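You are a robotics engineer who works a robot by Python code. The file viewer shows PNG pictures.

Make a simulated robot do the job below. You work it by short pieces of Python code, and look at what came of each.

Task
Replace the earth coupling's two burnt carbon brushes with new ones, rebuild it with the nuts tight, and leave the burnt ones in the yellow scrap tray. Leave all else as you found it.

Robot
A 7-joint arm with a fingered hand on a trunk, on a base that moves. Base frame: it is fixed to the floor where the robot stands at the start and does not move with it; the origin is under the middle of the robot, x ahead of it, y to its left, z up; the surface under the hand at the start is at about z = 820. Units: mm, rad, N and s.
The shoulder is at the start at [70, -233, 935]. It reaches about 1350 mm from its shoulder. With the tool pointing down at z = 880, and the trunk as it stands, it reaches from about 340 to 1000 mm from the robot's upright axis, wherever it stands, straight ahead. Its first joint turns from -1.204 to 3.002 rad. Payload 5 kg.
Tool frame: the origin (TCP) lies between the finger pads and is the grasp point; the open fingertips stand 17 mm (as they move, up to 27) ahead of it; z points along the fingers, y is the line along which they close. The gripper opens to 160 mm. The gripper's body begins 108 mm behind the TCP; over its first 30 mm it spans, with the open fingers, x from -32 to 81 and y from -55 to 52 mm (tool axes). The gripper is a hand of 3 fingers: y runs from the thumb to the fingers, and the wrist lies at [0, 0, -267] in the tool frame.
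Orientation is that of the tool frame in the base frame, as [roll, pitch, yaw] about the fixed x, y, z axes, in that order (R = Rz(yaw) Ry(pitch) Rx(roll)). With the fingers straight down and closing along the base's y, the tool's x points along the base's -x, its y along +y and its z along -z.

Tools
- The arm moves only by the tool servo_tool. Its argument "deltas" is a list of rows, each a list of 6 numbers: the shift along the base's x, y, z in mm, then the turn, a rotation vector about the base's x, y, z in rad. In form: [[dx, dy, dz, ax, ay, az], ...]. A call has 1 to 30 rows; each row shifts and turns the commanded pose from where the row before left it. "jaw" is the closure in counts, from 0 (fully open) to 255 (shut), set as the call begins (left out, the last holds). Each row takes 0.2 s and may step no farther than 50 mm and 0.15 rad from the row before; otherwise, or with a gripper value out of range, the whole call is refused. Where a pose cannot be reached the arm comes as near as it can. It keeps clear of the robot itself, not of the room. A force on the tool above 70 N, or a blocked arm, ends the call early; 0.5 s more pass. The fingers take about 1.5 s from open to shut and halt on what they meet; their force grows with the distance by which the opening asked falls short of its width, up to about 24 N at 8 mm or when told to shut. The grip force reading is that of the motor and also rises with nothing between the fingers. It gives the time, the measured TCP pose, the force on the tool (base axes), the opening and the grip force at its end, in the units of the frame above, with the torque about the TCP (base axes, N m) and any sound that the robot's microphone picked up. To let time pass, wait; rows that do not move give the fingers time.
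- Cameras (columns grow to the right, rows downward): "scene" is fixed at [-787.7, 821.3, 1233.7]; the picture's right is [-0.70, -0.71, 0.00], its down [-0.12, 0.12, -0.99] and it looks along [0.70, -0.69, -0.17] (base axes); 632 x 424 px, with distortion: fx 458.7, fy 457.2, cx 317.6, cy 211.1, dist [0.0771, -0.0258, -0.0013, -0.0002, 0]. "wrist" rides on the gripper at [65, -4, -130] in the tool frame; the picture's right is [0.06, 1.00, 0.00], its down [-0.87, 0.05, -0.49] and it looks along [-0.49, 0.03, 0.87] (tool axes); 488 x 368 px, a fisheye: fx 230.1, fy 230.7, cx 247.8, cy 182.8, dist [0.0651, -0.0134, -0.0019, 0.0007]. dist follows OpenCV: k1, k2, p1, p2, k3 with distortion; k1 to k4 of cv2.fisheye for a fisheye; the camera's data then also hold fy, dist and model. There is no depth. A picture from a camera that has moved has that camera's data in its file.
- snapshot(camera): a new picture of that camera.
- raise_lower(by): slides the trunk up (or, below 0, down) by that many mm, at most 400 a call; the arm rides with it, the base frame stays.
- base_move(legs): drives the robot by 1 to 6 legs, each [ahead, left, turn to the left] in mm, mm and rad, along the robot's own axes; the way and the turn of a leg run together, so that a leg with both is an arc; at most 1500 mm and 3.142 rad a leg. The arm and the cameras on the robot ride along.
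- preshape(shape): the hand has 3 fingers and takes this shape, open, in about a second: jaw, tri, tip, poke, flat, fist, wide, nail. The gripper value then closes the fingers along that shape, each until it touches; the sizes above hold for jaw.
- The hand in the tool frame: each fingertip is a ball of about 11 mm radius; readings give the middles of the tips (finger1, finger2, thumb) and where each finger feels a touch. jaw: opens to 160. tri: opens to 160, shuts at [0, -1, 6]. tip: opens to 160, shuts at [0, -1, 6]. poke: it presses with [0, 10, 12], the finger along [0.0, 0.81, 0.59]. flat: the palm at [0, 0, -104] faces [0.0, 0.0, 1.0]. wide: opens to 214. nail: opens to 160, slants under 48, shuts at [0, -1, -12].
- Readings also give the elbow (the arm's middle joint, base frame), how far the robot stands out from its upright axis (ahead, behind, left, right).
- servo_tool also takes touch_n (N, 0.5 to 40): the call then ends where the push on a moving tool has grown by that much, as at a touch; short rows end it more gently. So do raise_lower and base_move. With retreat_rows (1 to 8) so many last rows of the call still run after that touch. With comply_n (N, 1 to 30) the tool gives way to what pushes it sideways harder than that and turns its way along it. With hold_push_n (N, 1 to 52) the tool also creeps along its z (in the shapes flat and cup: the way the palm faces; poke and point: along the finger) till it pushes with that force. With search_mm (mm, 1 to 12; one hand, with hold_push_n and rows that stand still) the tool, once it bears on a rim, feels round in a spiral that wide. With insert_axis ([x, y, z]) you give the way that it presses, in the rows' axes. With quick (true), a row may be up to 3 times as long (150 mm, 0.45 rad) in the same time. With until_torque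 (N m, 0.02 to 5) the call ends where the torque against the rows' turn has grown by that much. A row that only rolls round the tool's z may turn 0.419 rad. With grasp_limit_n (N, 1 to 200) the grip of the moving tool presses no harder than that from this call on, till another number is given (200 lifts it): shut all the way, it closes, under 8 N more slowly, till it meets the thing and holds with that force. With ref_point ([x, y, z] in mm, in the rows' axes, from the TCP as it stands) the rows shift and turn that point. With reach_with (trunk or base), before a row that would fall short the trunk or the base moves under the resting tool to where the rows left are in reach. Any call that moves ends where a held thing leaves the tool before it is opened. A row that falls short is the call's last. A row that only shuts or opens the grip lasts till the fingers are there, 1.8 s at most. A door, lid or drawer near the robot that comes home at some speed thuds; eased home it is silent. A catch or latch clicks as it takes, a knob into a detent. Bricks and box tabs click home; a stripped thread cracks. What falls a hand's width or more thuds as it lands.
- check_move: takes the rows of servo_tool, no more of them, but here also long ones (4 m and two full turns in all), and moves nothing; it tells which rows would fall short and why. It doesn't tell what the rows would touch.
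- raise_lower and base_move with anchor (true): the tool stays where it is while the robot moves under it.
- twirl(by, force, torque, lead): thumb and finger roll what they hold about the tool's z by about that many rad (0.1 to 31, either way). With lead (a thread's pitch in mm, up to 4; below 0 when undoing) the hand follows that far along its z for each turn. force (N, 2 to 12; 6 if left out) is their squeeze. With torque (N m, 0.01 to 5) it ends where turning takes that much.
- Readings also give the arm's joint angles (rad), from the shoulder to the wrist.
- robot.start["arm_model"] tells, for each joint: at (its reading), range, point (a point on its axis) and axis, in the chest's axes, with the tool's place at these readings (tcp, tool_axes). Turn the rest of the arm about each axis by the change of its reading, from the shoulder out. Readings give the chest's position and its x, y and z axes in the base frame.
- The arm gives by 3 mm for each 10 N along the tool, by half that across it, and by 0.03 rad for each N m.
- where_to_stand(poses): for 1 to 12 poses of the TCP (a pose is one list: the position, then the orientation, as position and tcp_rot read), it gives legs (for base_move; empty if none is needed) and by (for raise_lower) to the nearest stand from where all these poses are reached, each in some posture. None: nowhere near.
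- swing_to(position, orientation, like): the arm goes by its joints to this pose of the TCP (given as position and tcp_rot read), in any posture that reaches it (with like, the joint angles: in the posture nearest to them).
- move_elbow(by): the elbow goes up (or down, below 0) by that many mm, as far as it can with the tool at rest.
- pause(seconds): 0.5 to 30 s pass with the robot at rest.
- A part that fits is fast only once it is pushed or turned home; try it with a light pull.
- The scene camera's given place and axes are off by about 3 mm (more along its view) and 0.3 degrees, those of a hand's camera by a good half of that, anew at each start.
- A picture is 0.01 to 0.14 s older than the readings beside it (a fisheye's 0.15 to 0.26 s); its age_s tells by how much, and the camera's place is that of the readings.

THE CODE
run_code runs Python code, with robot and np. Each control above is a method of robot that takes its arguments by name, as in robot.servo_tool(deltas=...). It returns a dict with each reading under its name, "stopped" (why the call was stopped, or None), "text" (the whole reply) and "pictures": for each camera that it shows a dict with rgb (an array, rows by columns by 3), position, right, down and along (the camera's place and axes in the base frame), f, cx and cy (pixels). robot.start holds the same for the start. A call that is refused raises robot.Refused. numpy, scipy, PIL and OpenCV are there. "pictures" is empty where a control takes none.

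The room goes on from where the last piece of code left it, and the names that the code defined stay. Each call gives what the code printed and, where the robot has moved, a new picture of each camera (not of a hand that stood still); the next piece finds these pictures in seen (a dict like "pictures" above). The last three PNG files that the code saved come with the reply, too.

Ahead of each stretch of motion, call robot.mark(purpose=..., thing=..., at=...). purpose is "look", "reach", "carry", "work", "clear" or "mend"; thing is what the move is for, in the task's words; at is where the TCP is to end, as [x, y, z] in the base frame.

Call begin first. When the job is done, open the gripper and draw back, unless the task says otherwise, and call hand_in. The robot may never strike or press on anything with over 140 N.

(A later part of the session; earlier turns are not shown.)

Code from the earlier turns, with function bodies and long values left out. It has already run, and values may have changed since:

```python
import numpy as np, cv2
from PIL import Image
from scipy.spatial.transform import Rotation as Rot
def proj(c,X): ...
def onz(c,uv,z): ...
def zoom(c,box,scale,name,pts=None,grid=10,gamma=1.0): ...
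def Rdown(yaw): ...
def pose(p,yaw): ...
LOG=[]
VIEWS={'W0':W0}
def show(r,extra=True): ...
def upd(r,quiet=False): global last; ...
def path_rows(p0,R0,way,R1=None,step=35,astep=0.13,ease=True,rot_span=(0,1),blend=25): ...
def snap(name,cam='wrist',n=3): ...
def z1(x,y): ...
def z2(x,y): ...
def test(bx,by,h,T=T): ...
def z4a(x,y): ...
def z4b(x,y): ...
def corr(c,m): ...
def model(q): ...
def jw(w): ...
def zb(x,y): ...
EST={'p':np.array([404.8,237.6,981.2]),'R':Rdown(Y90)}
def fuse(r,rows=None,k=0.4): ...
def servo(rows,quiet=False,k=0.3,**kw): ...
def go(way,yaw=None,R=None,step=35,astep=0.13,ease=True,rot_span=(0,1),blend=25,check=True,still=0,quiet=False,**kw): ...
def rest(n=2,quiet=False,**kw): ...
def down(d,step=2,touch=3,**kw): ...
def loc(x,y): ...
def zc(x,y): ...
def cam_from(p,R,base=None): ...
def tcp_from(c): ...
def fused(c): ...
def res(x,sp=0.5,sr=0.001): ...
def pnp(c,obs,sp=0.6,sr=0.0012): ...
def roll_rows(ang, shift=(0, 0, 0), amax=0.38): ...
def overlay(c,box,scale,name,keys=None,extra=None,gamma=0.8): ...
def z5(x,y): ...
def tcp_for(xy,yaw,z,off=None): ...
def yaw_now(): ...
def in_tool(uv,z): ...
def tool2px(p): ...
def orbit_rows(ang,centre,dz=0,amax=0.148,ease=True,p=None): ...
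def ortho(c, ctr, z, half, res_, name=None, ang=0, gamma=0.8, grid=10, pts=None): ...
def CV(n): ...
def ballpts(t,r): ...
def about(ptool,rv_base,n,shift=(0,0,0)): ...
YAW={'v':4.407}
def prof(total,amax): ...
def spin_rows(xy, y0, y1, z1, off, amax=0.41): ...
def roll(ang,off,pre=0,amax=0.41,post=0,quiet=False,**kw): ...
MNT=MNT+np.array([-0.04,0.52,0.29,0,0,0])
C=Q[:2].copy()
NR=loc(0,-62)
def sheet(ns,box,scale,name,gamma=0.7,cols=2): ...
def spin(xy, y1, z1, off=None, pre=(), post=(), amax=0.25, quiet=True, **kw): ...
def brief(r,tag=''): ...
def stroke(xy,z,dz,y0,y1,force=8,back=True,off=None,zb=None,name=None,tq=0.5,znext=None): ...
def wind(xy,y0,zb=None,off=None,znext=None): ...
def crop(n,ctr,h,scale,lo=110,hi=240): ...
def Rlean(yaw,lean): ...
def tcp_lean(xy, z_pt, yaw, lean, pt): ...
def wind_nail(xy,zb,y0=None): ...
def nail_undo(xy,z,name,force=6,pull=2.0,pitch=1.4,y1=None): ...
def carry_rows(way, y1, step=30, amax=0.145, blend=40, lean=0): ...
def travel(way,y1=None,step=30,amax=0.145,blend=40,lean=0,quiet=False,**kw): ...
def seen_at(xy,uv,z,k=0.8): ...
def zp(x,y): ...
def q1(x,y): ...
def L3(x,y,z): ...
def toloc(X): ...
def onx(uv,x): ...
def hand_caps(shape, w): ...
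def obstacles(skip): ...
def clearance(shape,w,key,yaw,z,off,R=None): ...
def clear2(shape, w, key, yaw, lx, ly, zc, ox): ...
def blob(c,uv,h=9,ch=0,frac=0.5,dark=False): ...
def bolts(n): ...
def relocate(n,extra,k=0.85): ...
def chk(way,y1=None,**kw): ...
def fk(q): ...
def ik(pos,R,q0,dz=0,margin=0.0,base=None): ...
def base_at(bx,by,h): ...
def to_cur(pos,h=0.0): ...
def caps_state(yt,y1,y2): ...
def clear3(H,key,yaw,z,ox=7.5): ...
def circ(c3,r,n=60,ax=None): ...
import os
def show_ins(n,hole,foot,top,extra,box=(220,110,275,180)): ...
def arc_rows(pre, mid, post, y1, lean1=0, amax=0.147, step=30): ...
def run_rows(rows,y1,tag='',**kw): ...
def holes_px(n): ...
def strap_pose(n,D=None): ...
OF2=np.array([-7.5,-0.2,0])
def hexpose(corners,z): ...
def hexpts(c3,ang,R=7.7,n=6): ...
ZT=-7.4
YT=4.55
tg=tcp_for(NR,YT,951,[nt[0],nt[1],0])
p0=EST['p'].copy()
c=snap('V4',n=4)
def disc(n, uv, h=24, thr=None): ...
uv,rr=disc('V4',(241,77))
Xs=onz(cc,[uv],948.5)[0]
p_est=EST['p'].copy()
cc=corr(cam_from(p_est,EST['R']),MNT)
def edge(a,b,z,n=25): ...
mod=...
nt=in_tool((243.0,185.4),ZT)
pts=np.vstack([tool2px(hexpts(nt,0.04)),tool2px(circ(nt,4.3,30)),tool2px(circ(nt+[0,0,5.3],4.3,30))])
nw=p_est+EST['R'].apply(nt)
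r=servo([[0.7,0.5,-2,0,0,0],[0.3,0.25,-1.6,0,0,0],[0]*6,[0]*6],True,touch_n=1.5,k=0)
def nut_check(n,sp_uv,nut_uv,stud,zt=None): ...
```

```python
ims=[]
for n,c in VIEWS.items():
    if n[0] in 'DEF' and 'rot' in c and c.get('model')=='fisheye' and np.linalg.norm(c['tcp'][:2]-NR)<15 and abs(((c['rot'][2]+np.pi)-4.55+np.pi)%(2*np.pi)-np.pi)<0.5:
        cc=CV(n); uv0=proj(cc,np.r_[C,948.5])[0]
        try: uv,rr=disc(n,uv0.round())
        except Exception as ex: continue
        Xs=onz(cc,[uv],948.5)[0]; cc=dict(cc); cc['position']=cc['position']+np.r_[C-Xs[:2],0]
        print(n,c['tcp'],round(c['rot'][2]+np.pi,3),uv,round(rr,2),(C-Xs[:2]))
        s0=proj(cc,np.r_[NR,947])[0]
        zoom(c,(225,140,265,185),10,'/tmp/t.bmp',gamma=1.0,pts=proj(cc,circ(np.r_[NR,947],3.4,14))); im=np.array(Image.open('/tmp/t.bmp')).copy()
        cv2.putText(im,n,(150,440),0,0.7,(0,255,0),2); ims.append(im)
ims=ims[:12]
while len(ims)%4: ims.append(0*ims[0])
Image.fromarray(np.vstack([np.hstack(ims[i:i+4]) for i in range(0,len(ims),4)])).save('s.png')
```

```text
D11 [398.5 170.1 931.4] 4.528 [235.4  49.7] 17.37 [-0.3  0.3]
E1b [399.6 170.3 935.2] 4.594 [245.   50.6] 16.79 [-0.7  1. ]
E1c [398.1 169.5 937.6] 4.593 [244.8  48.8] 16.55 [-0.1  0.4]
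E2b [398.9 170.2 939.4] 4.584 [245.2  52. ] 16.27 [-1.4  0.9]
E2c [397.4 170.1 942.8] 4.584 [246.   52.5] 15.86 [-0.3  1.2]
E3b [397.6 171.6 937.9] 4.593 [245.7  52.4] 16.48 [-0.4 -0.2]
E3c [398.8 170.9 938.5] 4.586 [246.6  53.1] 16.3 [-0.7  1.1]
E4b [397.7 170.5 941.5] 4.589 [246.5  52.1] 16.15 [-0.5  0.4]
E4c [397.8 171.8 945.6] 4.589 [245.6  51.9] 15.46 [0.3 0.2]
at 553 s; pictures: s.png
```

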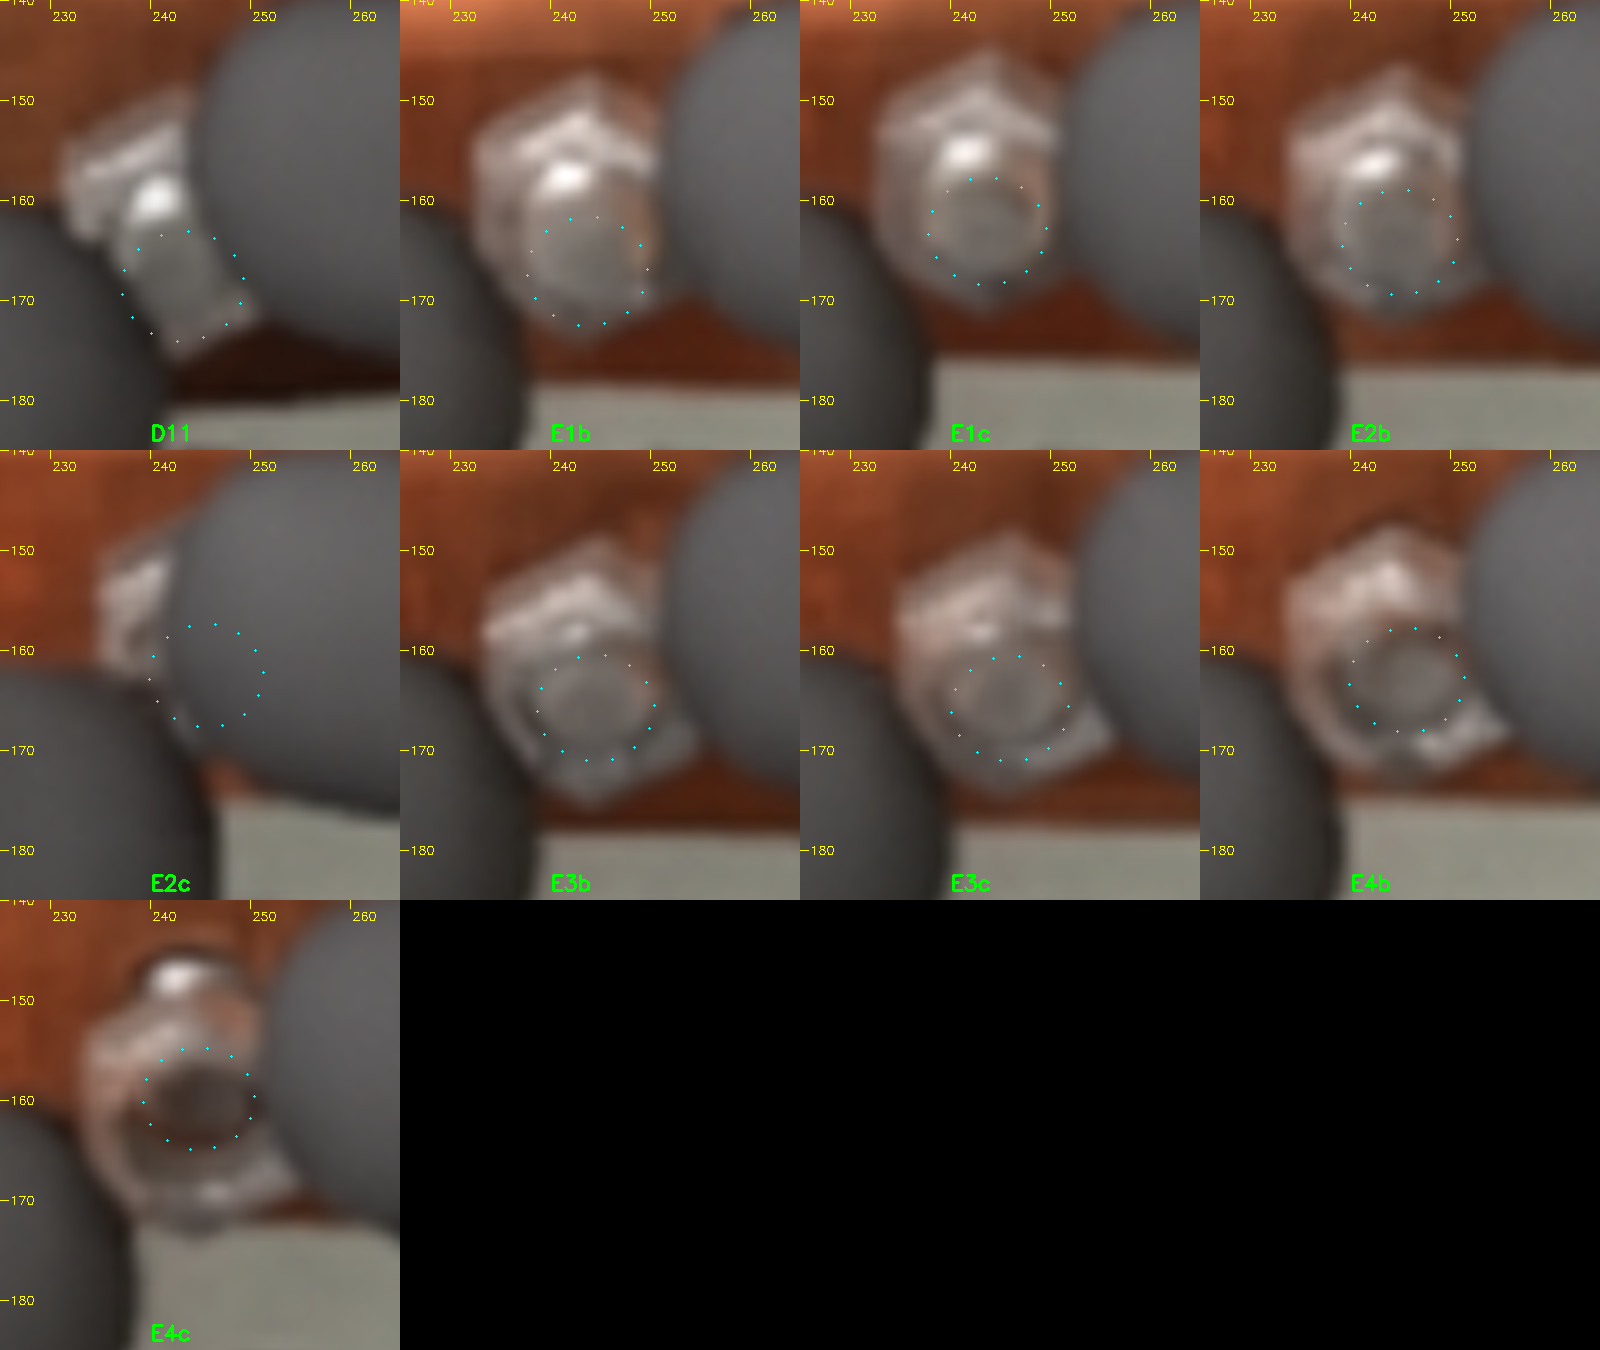

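```python
r=servo([[-0.5,0,-0.7,0,0,0]]+[[0,0,-1.2,0,0,0]]*8,True,touch_n=1.6); brief(r)
r=rest(2,quiet=True); print(r.get('mean force'))
snap('V6',n=4); e=nut_check('V6',(238,80),(243.0,185.4),NR)
```

```text
t 554.6 pos [403.0, 186.4, 944.1] F [-0.3, -0.2, -0.5] M [-0.04, -0.01, 0.0] gf 6.2 tips [[15.3, 7.1, -12.7], [-14.8, 14.0, -10.9], [0.2, -14.6, -13.2]] touch [None, [-9.2, 5.5, -2.7], [-5.9, -6.1, -2.7]] stopped in row 7: the force on the tool changed by as much as was asked; the commanded pose now lies on the row's line, as far along as the tool got 
[-0.22, -0.07, -0.14]
spindle [236.5  80.9] 15.2063949846753 shift [-0.5 -0.3] nut in tool [-7.4 -0.5 -7.4] nut [400.  178.7 951.2] err [-1.12, -0.48]
at 555 s; pictures: scene, wrist, nc.png
```

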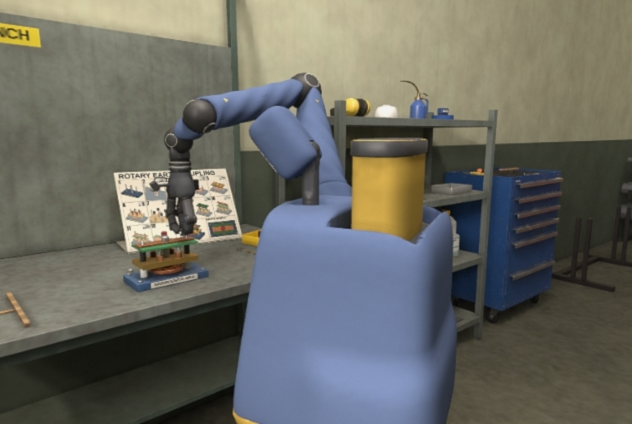

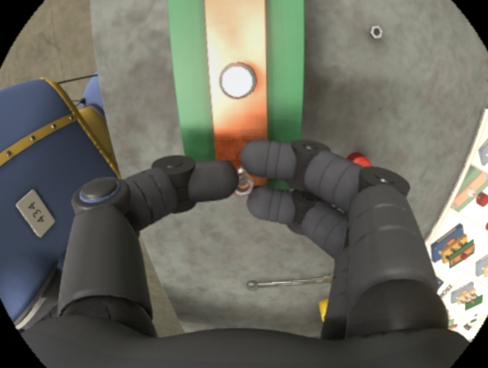

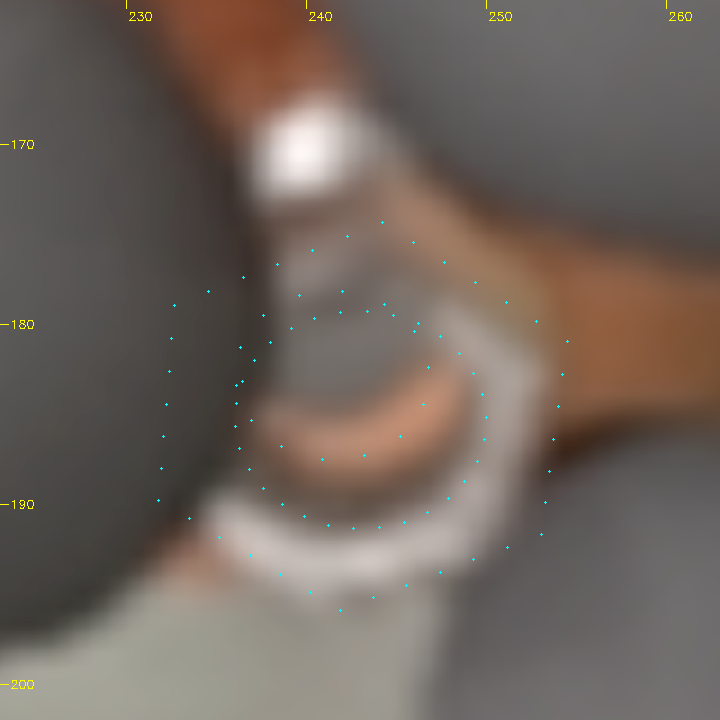

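```python
snap('V6',n=8)
ims=[]
for n in ('V3','V4','V5','V6'):
    c=VIEWS[n]; S=16; x0,y0=228,163
    M=np.array([[S,0,-x0*S],[0,S,-y0*S]],float)
    g=cv2.warpAffine(c['rgb'].astype(np.float32),M,(30*S,38*S),flags=cv2.INTER_LANCZOS4)
    g2=g+1.2*(g-cv2.GaussianBlur(g,(0,0),S*1.0))
    g2=np.clip((g2-40)/170,0,1)*255; g2=g2.astype(np.uint8).copy()
    for y in range(165,200,5): cv2.line(g2,(0,(y-y0)*S),(14,(y-y0)*S),(255,255,0),1); cv2.putText(g2,str(y),(16,(y-y0)*S+4),0,0.4,(255,255,0),1)
    for x in range(230,258,5): cv2.line(g2,((x-x0)*S,0),((x-x0)*S,14),(255,255,0),1); cv2.putText(g2,str(x),((x-x0)*S,26),0,0.4,(255,255,0),1)
    ims.append(g2)
Image.fromarray(np.hstack(ims)).save('s.png')
for L in LOG[-3:]: print(L['time_s'],L['position'],L['tcp_rot'],L['contact_force'],L.get('mean force'),L['fingertips'])
```

```text
552.7 [400.6, 184.9, 947.4] [3.139, -0.001, 1.405] [1.2, -0.3, 0.0] [0.17, -0.09, 0.08] [[15.3, 7.1, -12.7], [-14.8, 14.0, -10.9], [0.2, -14.6, -13.2]]
554.6 [403.0, 186.4, 944.1] [3.139, -0.001, 1.405] [-0.3, -0.2, -0.5] None [[15.3, 7.1, -12.7], [-14.8, 14.0, -10.9], [0.2, -14.6, -13.2]]
555.1 [400.7, 186.0, 943.1] [3.139, -0.001, 1.405] [-0.3, -0.3, 0.1] [-0.22, -0.07, -0.14] [[15.3, 7.1, -12.7], [-14.8, 14.0, -10.9], [0.2, -14.6, -13.2]]
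at 555 s; pictures: s.png
```

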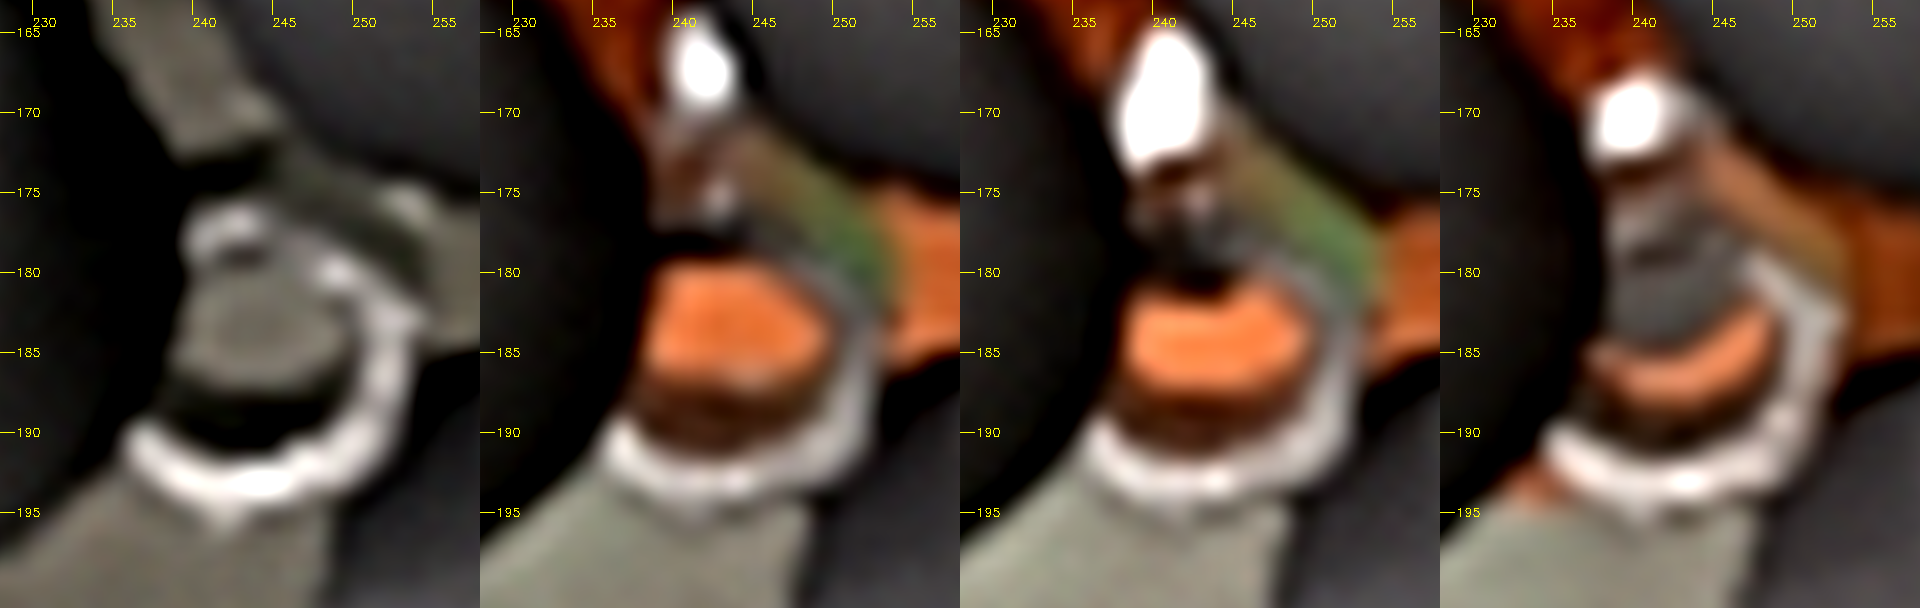

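```python
r=servo([[-1.0,0.3,0,0,0,0],[0]*6]+[[0,0,-1.0,0,0,0]]*6+[[0]*6]*2,True,touch_n=2.2); brief(r); print(r.get('mean force'))
snap('V7',n=6); e=nut_check('V7',(238,81),(243.0,185.6),NR)
def nutsheet(ns,name='s.png',x0=228,y0=163,S=14):
    ims=[]
    for n in ns:
        c=VIEWS[n]; M=np.array([[S,0,-x0*S],[0,S,-y0*S]],float)
        g=cv2.warpAffine(c['rgb'].astype(np.float32),M,(32*S,40*S),flags=cv2.INTER_LANCZOS4)
        g2=g+0.9*(g-cv2.GaussianBlur(g,(0,0),S*1.0))
        g2=(np.clip((g2-30)/200,0,1)*255).astype(np.uint8).copy()
        for y in range(y0+2,y0+40):
            if y%5==0: cv2.line(g2,(0,(y-y0)*S),(14,(y-y0)*S),(255,255,0),1); cv2.putText(g2,str(y),(16,(y-y0)*S+4),0,0.4,(255,255,0),1)
        for x in range(x0+2,x0+32):
            if x%5==0: cv2.line(g2,((x-x0)*S,0),((x-x0)*S,14),(255,255,0),1); cv2.putText(g2,str(x),((x-x0)*S,26),0,0.4,(255,255,0),1)
        cv2.putText(g2,n+' z%.1f'%c['tcp'][2],(120,40*S-10),0,0.6,(0,255,0),1); ims.append(g2)
    Image.fromarray(np.hstack(ims)).save(name)
os.remove('nc.png'); nutsheet(['V6','V7'])
```

```text
t 556.7 pos [400.9, 185.6, 942.5] F [-0.2, -0.4, -1.1] M [0.04, -0.02, -0.03] gf 5.5 tips [[15.3, 7.1, -12.7], [-14.8, 14.0, -10.9], [0.2, -14.6, -13.2]] touch [None, [-8.9, 5.7, -3.2], [-6.0, -6.8, -3.1]] stopped in row 6: the force on the tool changed by as much as was asked; the commanded pose now lies on the row's line, as far along as the tool got 
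None
spindle [238.8  80.7] 15.512933826205428 shift [-0.4  0.3] nut in tool [-7.6 -0.5 -7.4] nut [398.7 178.5 949.9] err [0.16, -0.24]
at 557 s; pictures: scene, wrist, s.png
```

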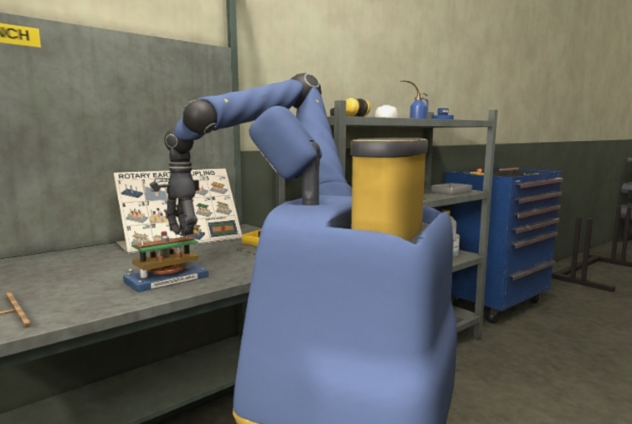

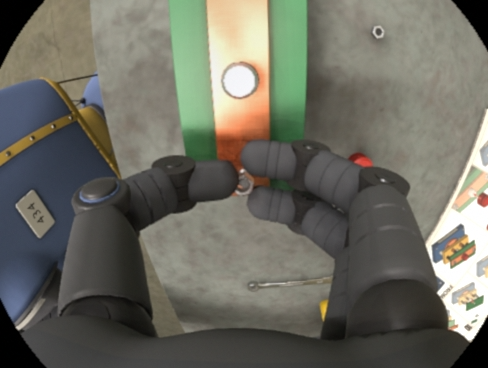

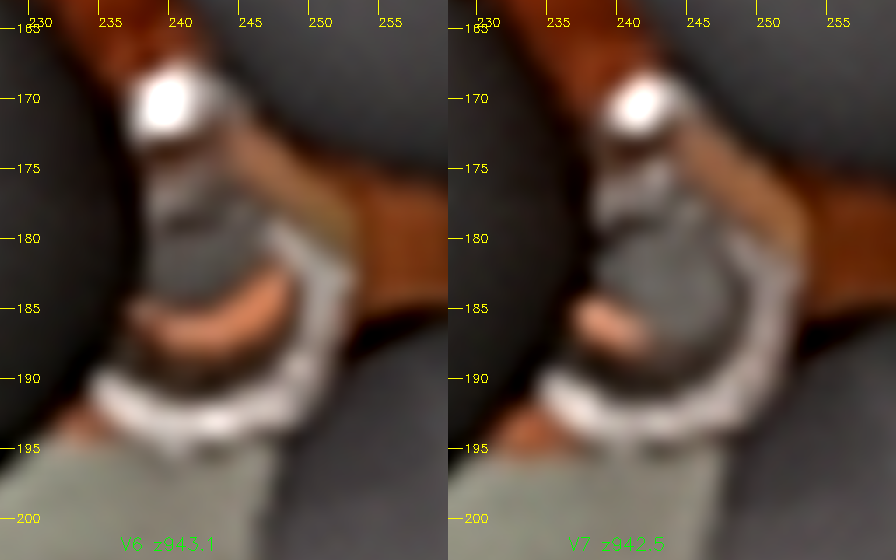

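```python
robot.mark(purpose='work',thing='first nut',at=list(map(float,tcp_for(NR,-0.69,938,OF2))))
OFN=np.array([-7.3,-0.6,0])
def turn(xy,y1,dz=0,off=None,amax=0.25,pre=0,post=0,**kw):
    off=OFN if off is None else off
    y0=YAW['v']; u=prof(y1-y0,amax); p0=EST['p'].copy()
    Ps=np.array([tcp_for(xy,y0+a*(y1-y0),a*dz,off) for a in u])
    rows=[[0]*6]*pre+[list(Ps[i+1]-Ps[i])+[0,0,(u[i+1]-u[i])*(y1-y0)] for i in range(len(u)-1)]+[[0]*6]*post
    yb=yaw_now(); r=servo(rows,True,k=0.3,**kw); ang=y1-y0
    YAW['v']=y0+(yaw_now()-yb-ang/2+np.pi)%(2*np.pi)-np.pi+ang/2 if r['stopped'] else y1
    if 'hold_push_n' in kw: EST['p'][2]=r['position'][2]
    brief(r,'yaw %.2f'%YAW['v']); print('   mean',r.get('mean force'),r.get('heard'),[l for l in r['text'].split('\n') if 'sound' in l or 'heard' in l])
    return r
r=turn(NR,YAW['v']-1.047,amax=0.15,pre=3,post=2,hold_push_n=2.5)
snap('V8',n=6); nutsheet(['V7','V8']); print(EST['p'])
```

```text
yaw 3.50 t 559.5 pos [406.7, 180.3, 936.7] F [2.9, -1.0, 0.3] M [0.02, 0.03, 0.04] gf 6.3 tips [[15.3, 7.1, -12.7], [-14.8, 14.0, -10.9], [0.2, -14.6, -13.2]] touch [None, [-9.1, 6.3, -2.1], [-7.1, -7.3, -2.2]]  
   mean [3.06, -1.57, 1.88] None []
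[406.7 180.3 936.7]
at 560 s; pictures: scene, wrist, s.png
```

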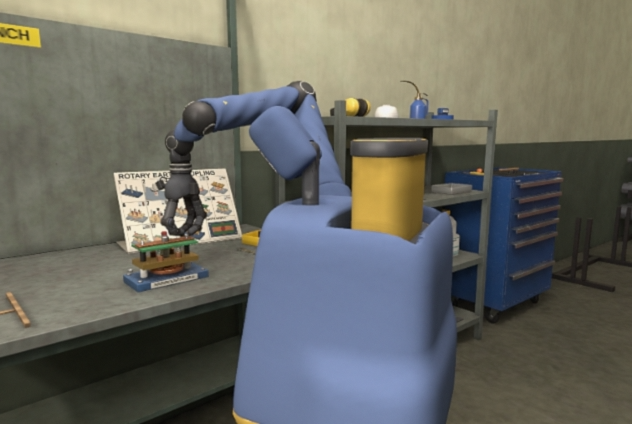

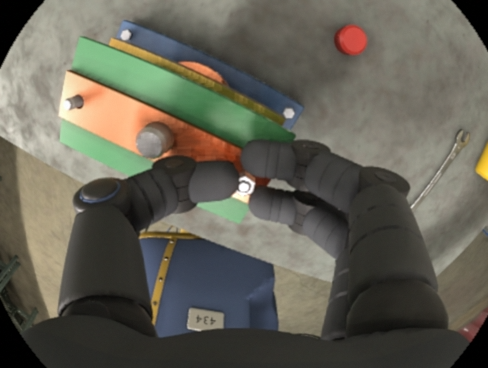

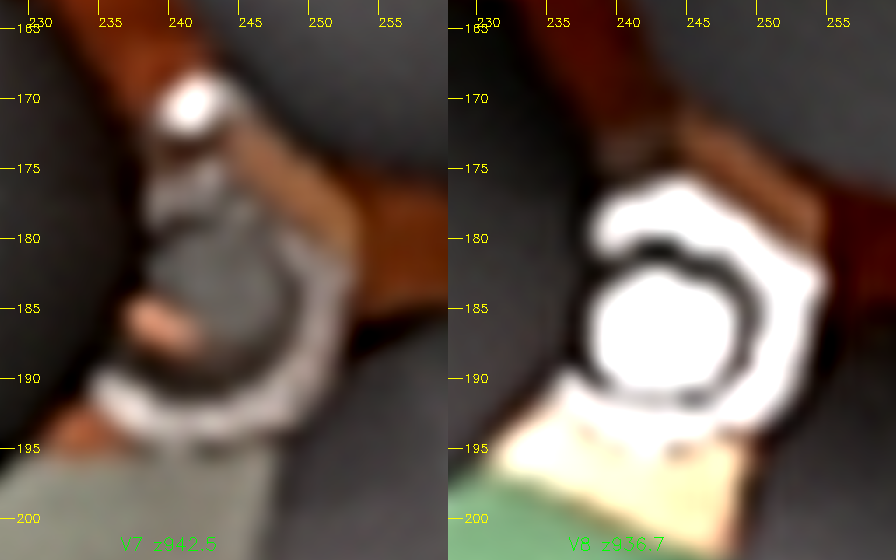

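```python
r=turn(NR,4.55-5.236,amax=0.24,post=2,hold_push_n=2.0,until_torque=0.25)
snap('V9',n=6); nutsheet(['V8','V9']); print(EST['p']); print([l for l in r['text'].split('\n') if 'allow' in l])
```

```text
yaw -0.69 t 564.4 pos [393.7, 185.3, 937.5] F [3.9, -0.5, 3.1] M [0.0, -0.05, 0.04] gf 6.3 tips [[15.3, 7.1, -12.7], [-14.7, 12.2, -12.4], [0.0, -16.1, -13.1]] touch [None, [-8.6, 4.9, -1.8], [-7.1, -7.7, -2.1]]  
   mean [2.51, -2.49, 1.65] None []
[394.2 183.9 937.5]
["joints allow a turn about the tool's z of: [0.175, -5.76]"]
at 564 s; pictures: scene, wrist, s.png
```

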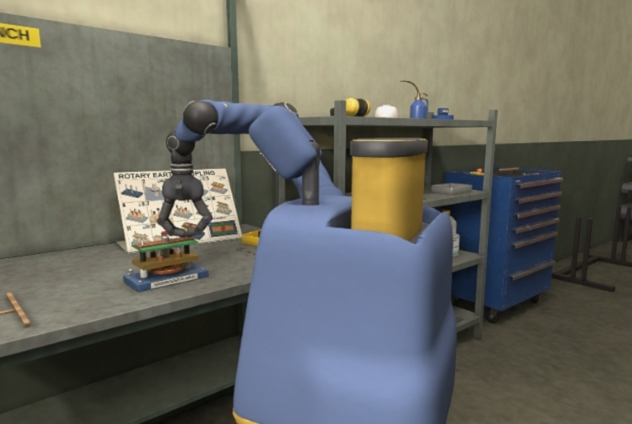

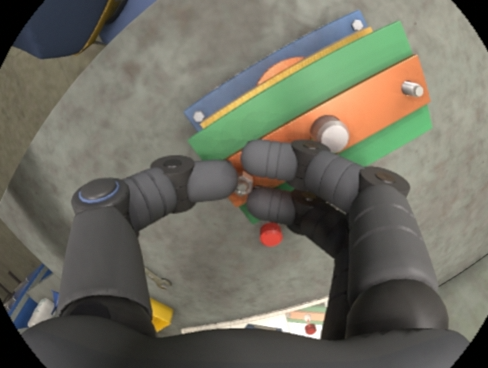

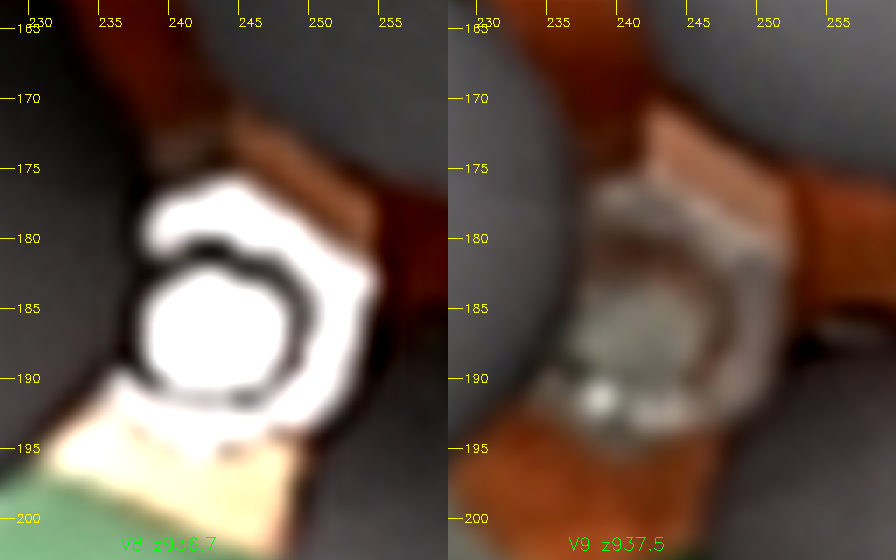

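```python
def wind(xy,y1,zb,zg,w=17,off=None,dy=0):
    off=OFN if off is None else off
    rest(1,quiet=True,jaw=jw(w))
    y0=YAW['v']; A=y1-y0; s=np.sign(A); z0=EST['p'][2]
    head=[0.0,0.04,0.14]; tail=[0.14,0.07,0.02]
    n=int(np.ceil((abs(A)-sum(head)-sum(tail))/0.255)); mid=[(abs(A)-sum(head)-sum(tail))/n]*n
    ang=np.cumsum([0]+head+mid+tail)*s
    zs=np.r_[z0,z0+(zb-z0)*np.array([0.5,0.9,1.0]),[zb]*n,zb+(zg-zb)*np.array([0.3,0.7,1.0])]
    e=EST['p']-tcp_for(xy,y0,z0,off); er=(EST['R']*Rdown(y0).inv()).as_rotvec()
    ks=np.r_[1,0.6,0.25,np.zeros(len(ang)-3)]
    Ps=[tcp_for(xy,y0+a,z,off)+k*e for a,z,k in zip(ang,zs,ks)]; Rs=[Rot.from_rotvec(k*er)*Rdown(y0+a) for a,k in zip(ang,ks)]
    rows=[list(Ps[i+1]-Ps[i])+list((Rs[i+1]*Rs[i].inv()).as_rotvec()) for i in range(len(ang)-1)]+[[0]*6]*2
    assert len(rows)<=30,len(rows)
    r=servo(rows,True,k=0.3,until_torque=0.3); brief(r,'wind')
    if r['stopped']: raise RuntimeError(r['stopped'])
    YAW['v']=y1; return r
r=wind(NR,4.55,941.3,937.3)
snap('V10',n=5); nutsheet(['V9','V10']); print(EST['p']); print(disc('V10',(238,83)))
```

```text
wind t 571.5 pos [399.9, 185.1, 936.2] F [0.2, -0.3, 0.4] M [-0.02, 0.03, -0.03] gf 0.2 tips [[14.5, 17.5, -12.1], [-14.6, 18.9, -10.2], [0.2, -21.1, -12.8]] touch None  
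[400.4 185.3 937. ]
(array([238.9,  79.9]), np.float64(16.338514292050025))
at 572 s; pictures: scene, wrist, s.png
```

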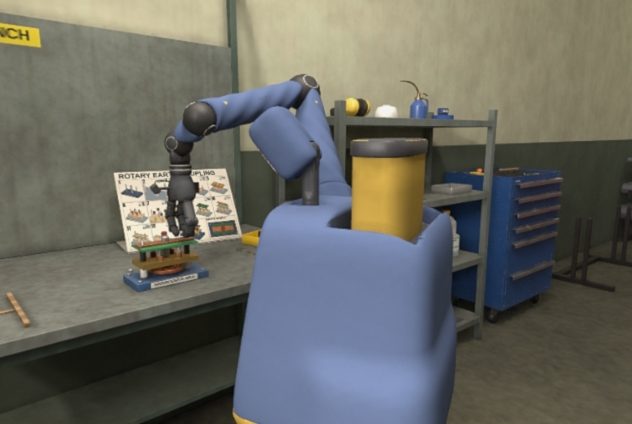

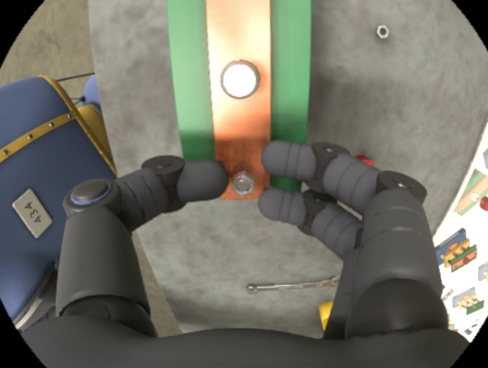

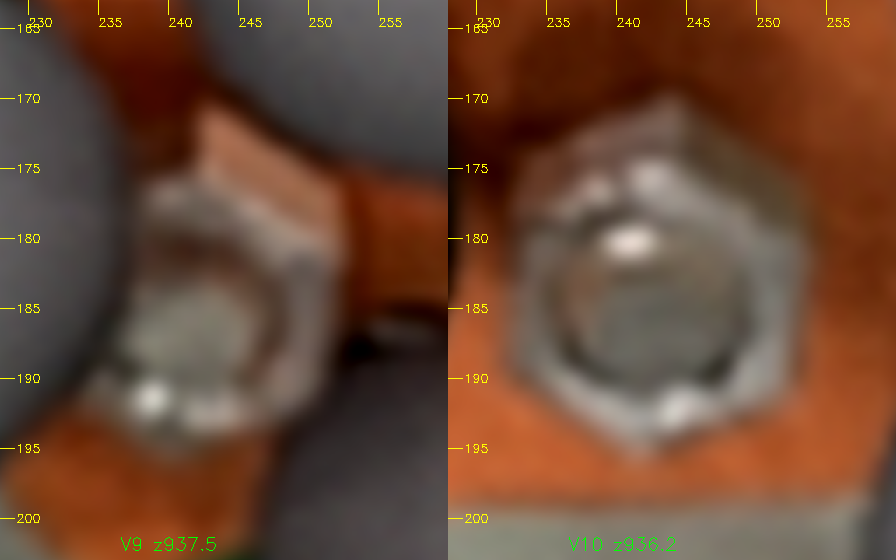

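```python
def stroke(xy,name,force=7,dz=-1.4,ang=5.236,amax=0.24,tq=0.15,**kw):
    r=rest(4,quiet=True,jaw=255,grasp_limit_n=force); brief(r,'pinch')
    t=r.get('touch')
    if not (t and t[1] and t[2]): r=rest(3,quiet=True); brief(r,'pinch'); t=r.get('touch')
    snap(name+'a',n=2)
    assert t and t[1] and t[2]
    r=turn(xy,YAW['v']-ang,dz=dz,amax=amax,post=2,until_torque=tq,**kw)
    snap(name+'b',n=5); return r
r=stroke(NR,'V11',dz=-0.9)
nutsheet(['V10','V11a','V11b']); print(EST['p'])
```

```text
pinch t 573.1 pos [399.6, 185.2, 936.5] F [-0.2, -2.9, 1.5] M [0.01, -0.02, 0.0] gf 7.0 tips [[15.0, 8.1, -12.9], [-15.2, 12.8, -10.6], [-0.2, -14.9, -12.6]] touch [None, [-8.2, 6.1, -2.0], [-6.3, -7.2, -2.8]]  
yaw -0.69 t 578.8 pos [391.9, 182.5, 935.4] F [1.9, -0.5, 1.4] M [0.0, -0.02, -0.01] gf 7.0 tips [[15.2, 7.2, -13.0], [-14.2, 14.1, -11.0], [0.2, -13.6, -13.1]] touch [None, [-10.2, 7.2, -2.7], [-6.8, -6.2, -1.6]]  
   mean [1.56, -0.02, 0.67] None []
[392.8 183.  935.8]
at 579 s; pictures: scene, wrist, s.png
```

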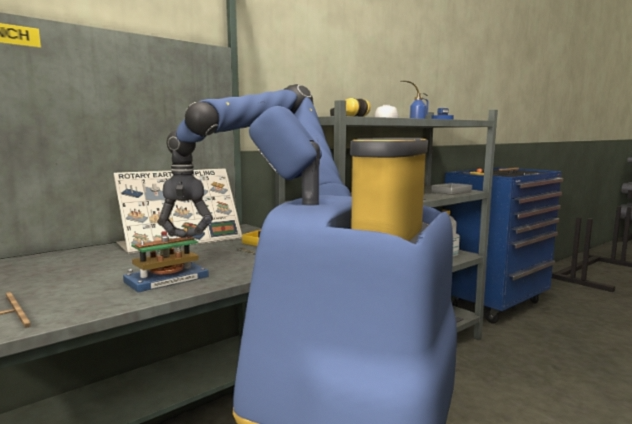

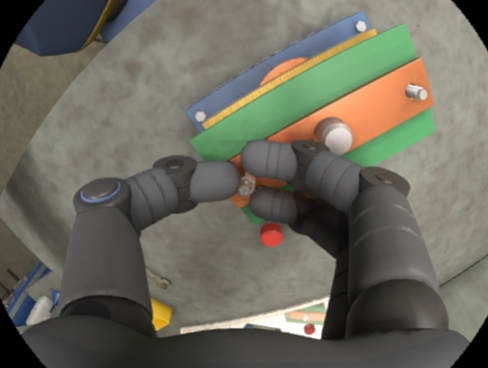

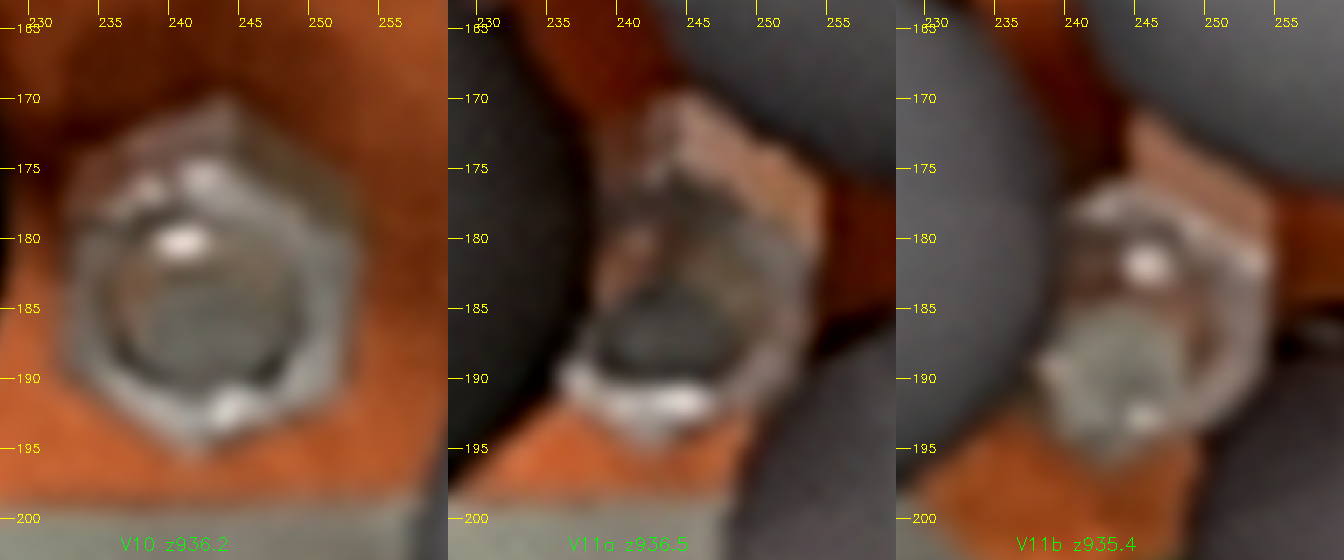

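```python
r=wind(NR,4.55,941.0,935.8)
snap('V12',n=5); nutsheet(['V10','V12']); print(EST['p']); print(disc('V12',(238,83)))
```

```text
wind t 586.0 pos [399.3, 186.7, 934.9] F [-0.5, -0.7, 0.4] M [0.04, -0.05, 0.03] gf 0.1 tips [[14.6, 18.9, -11.4], [-15.2, 18.5, -12.6], [-0.8, -20.4, -13.2]] touch None  
[400.3 185.8 935.5]
(array([239.3,  80.5]), np.float64(16.448811606198852))
at 586 s; pictures: scene, wrist, s.png
```

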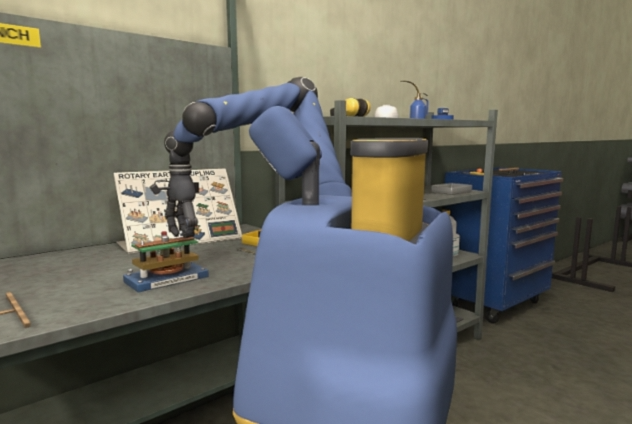

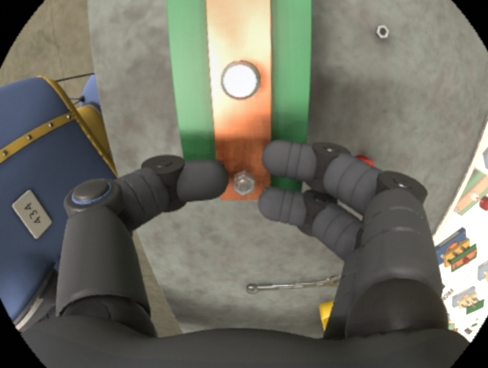

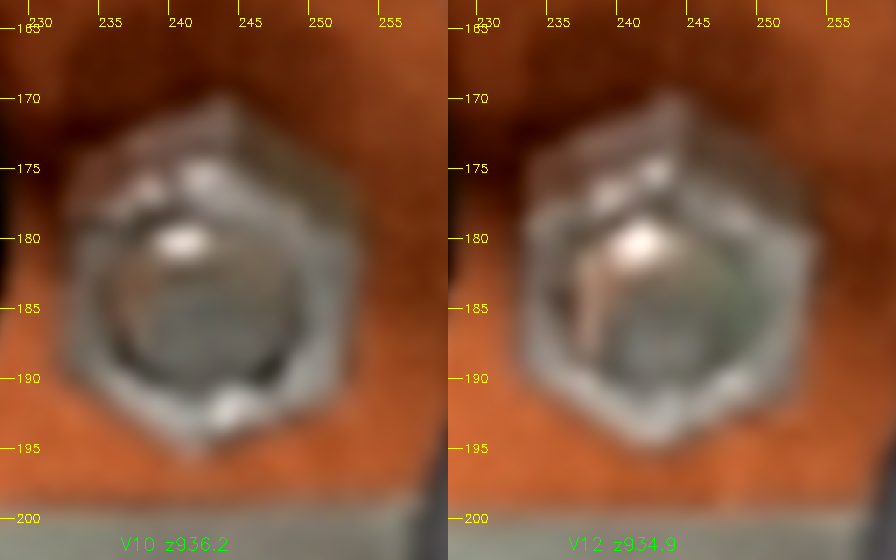

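```python
r=stroke(NR,'V13',force=10,dz=-1.2,tq=0.13)
nutsheet(['V12','V13a','V13b']); print(EST['p'])
```

```text
pinch t 587.8 pos [399.2, 186.6, 935.2] F [-1.1, 0.3, 1.2] M [0.02, -0.01, 0.0] gf 10.2 tips [[15.3, 5.6, -14.4], [-14.9, 13.7, -10.8], [0.1, -14.8, -12.3]] touch [None, [-9.6, 6.8, -2.3], [-6.6, -6.1, -1.7]]  
yaw -0.69 t 593.6 pos [394.5, 181.6, 935.4] F [-3.0, -0.2, 0.7] M [-0.01, 0.0, 0.01] gf 9.6 tips [[15.2, 4.8, -14.8], [-14.9, 13.7, -10.8], [0.6, -14.6, -12.3]] touch [None, [-8.6, 6.1, -0.6], [-6.6, -6.0, -1.0]]  
   mean [-3.06, -1.31, 1.11] None []
[393.4 183.3 934.6]
at 594 s; pictures: scene, wrist, s.png
```

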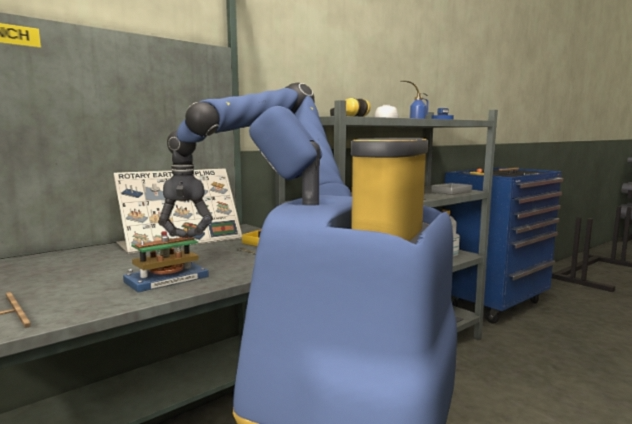

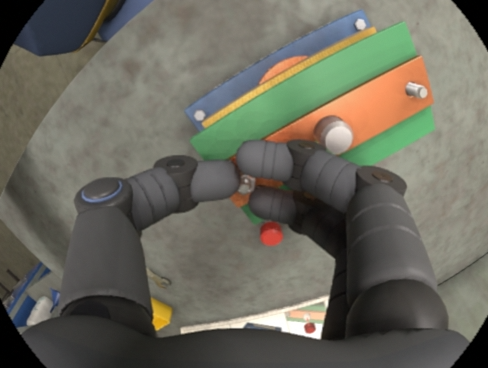

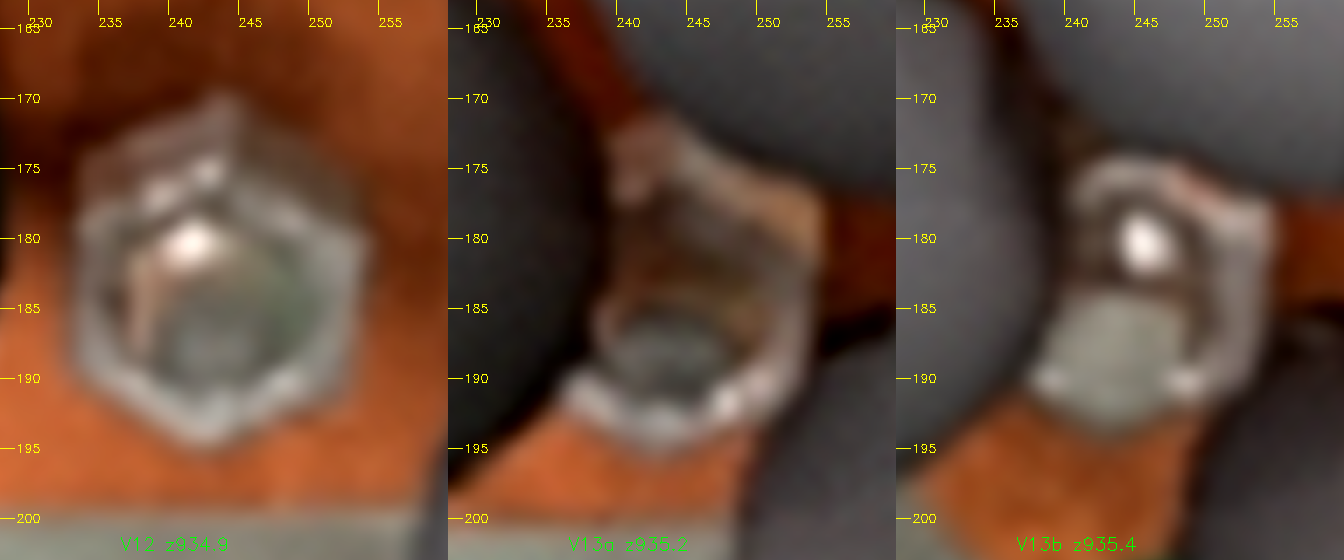

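```python
r=wind(NR,4.55,941.0,933.4)
snap('V14',n=5); nutsheet(['V12','V14']); print(EST['p']); print(disc('V14',(238,83)))
```

```text
wind t 600.9 pos [402.5, 186.6, 931.9] F [0.0, 0.1, 0.0] M [-0.02, -0.01, -0.02] gf 0.0 tips [[15.1, 19.0, -10.6], [-14.7, 19.0, -10.9], [-0.4, -21.2, -13.0]] touch None  
[401.2 185.7 932.9]
(array([236.7,  81.5]), np.float64(16.84740802384241))
at 601 s; pictures: scene, wrist, s.png
```

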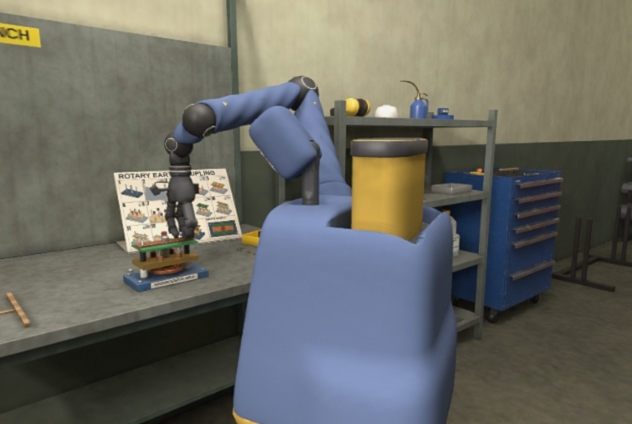

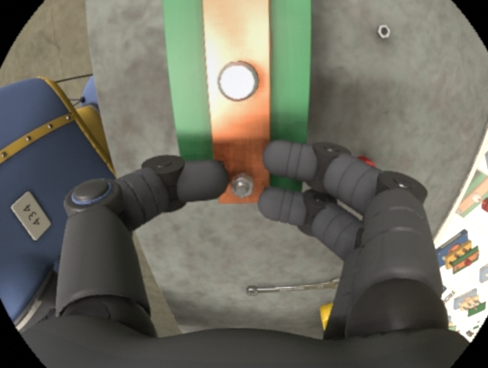

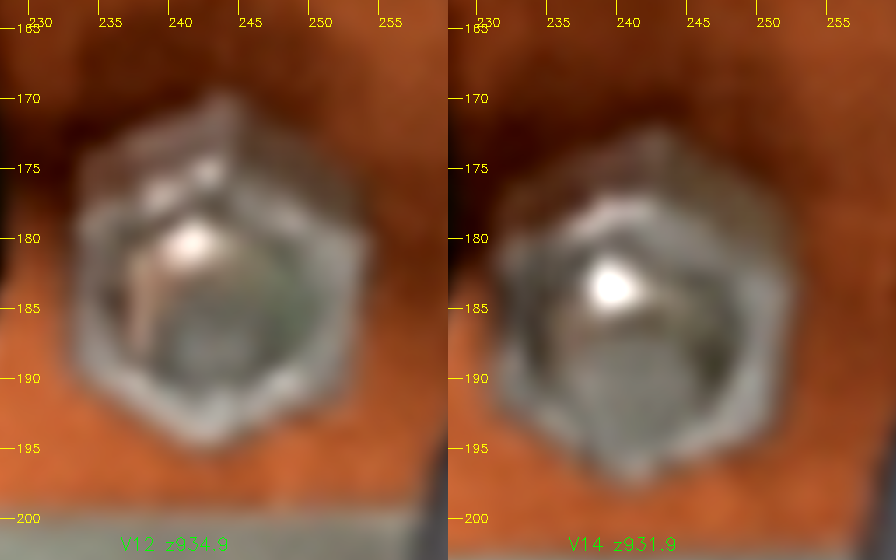

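```python
d=EST['R'].apply([-0.5,-0.7,0])
r=servo([[d[0],d[1],0.6,0,0,0]],True)
r=rest(4,quiet=True,jaw=255,grasp_limit_n=16); brief(r,'pinch')
snap('V15a',n=3)
t=r.get('touch'); assert t and t[1] and t[2]
r=turn(NR,YAW['v']-2.618,dz=-0.4,amax=0.125,post=2,until_torque=0.15)
snap('V15b',n=5); nutsheet(['V14','V15a','V15b']); print(EST['p'])
```

```text
pinch t 603.3 pos [400.5, 185.3, 933.5] F [-3.4, 0.4, 2.0] M [-0.05, 0.05, -0.01] gf 15.7 tips [[14.9, 4.4, -15.0], [-14.3, 13.4, -11.4], [-0.3, -14.7, -13.1]] touch [None, [-10.4, 6.3, -3.3], [-6.0, -6.7, -3.2]]  
yaw 1.93 t 608.8 pos [401.4, 171.3, 933.8] F [5.4, 3.0, 1.7] M [0.0, 0.0, -0.04] gf 15.9 tips [[14.8, 2.0, -16.8], [-14.5, 13.1, -10.5], [0.5, -13.2, -12.0]] touch [None, [-8.9, 5.4, -2.1], [-6.6, -5.6, -1.8]]  
   mean [5.68, 3.02, 1.22] None []
[400.9 171.2 933.3]
at 609 s; pictures: scene, wrist, s.png
```

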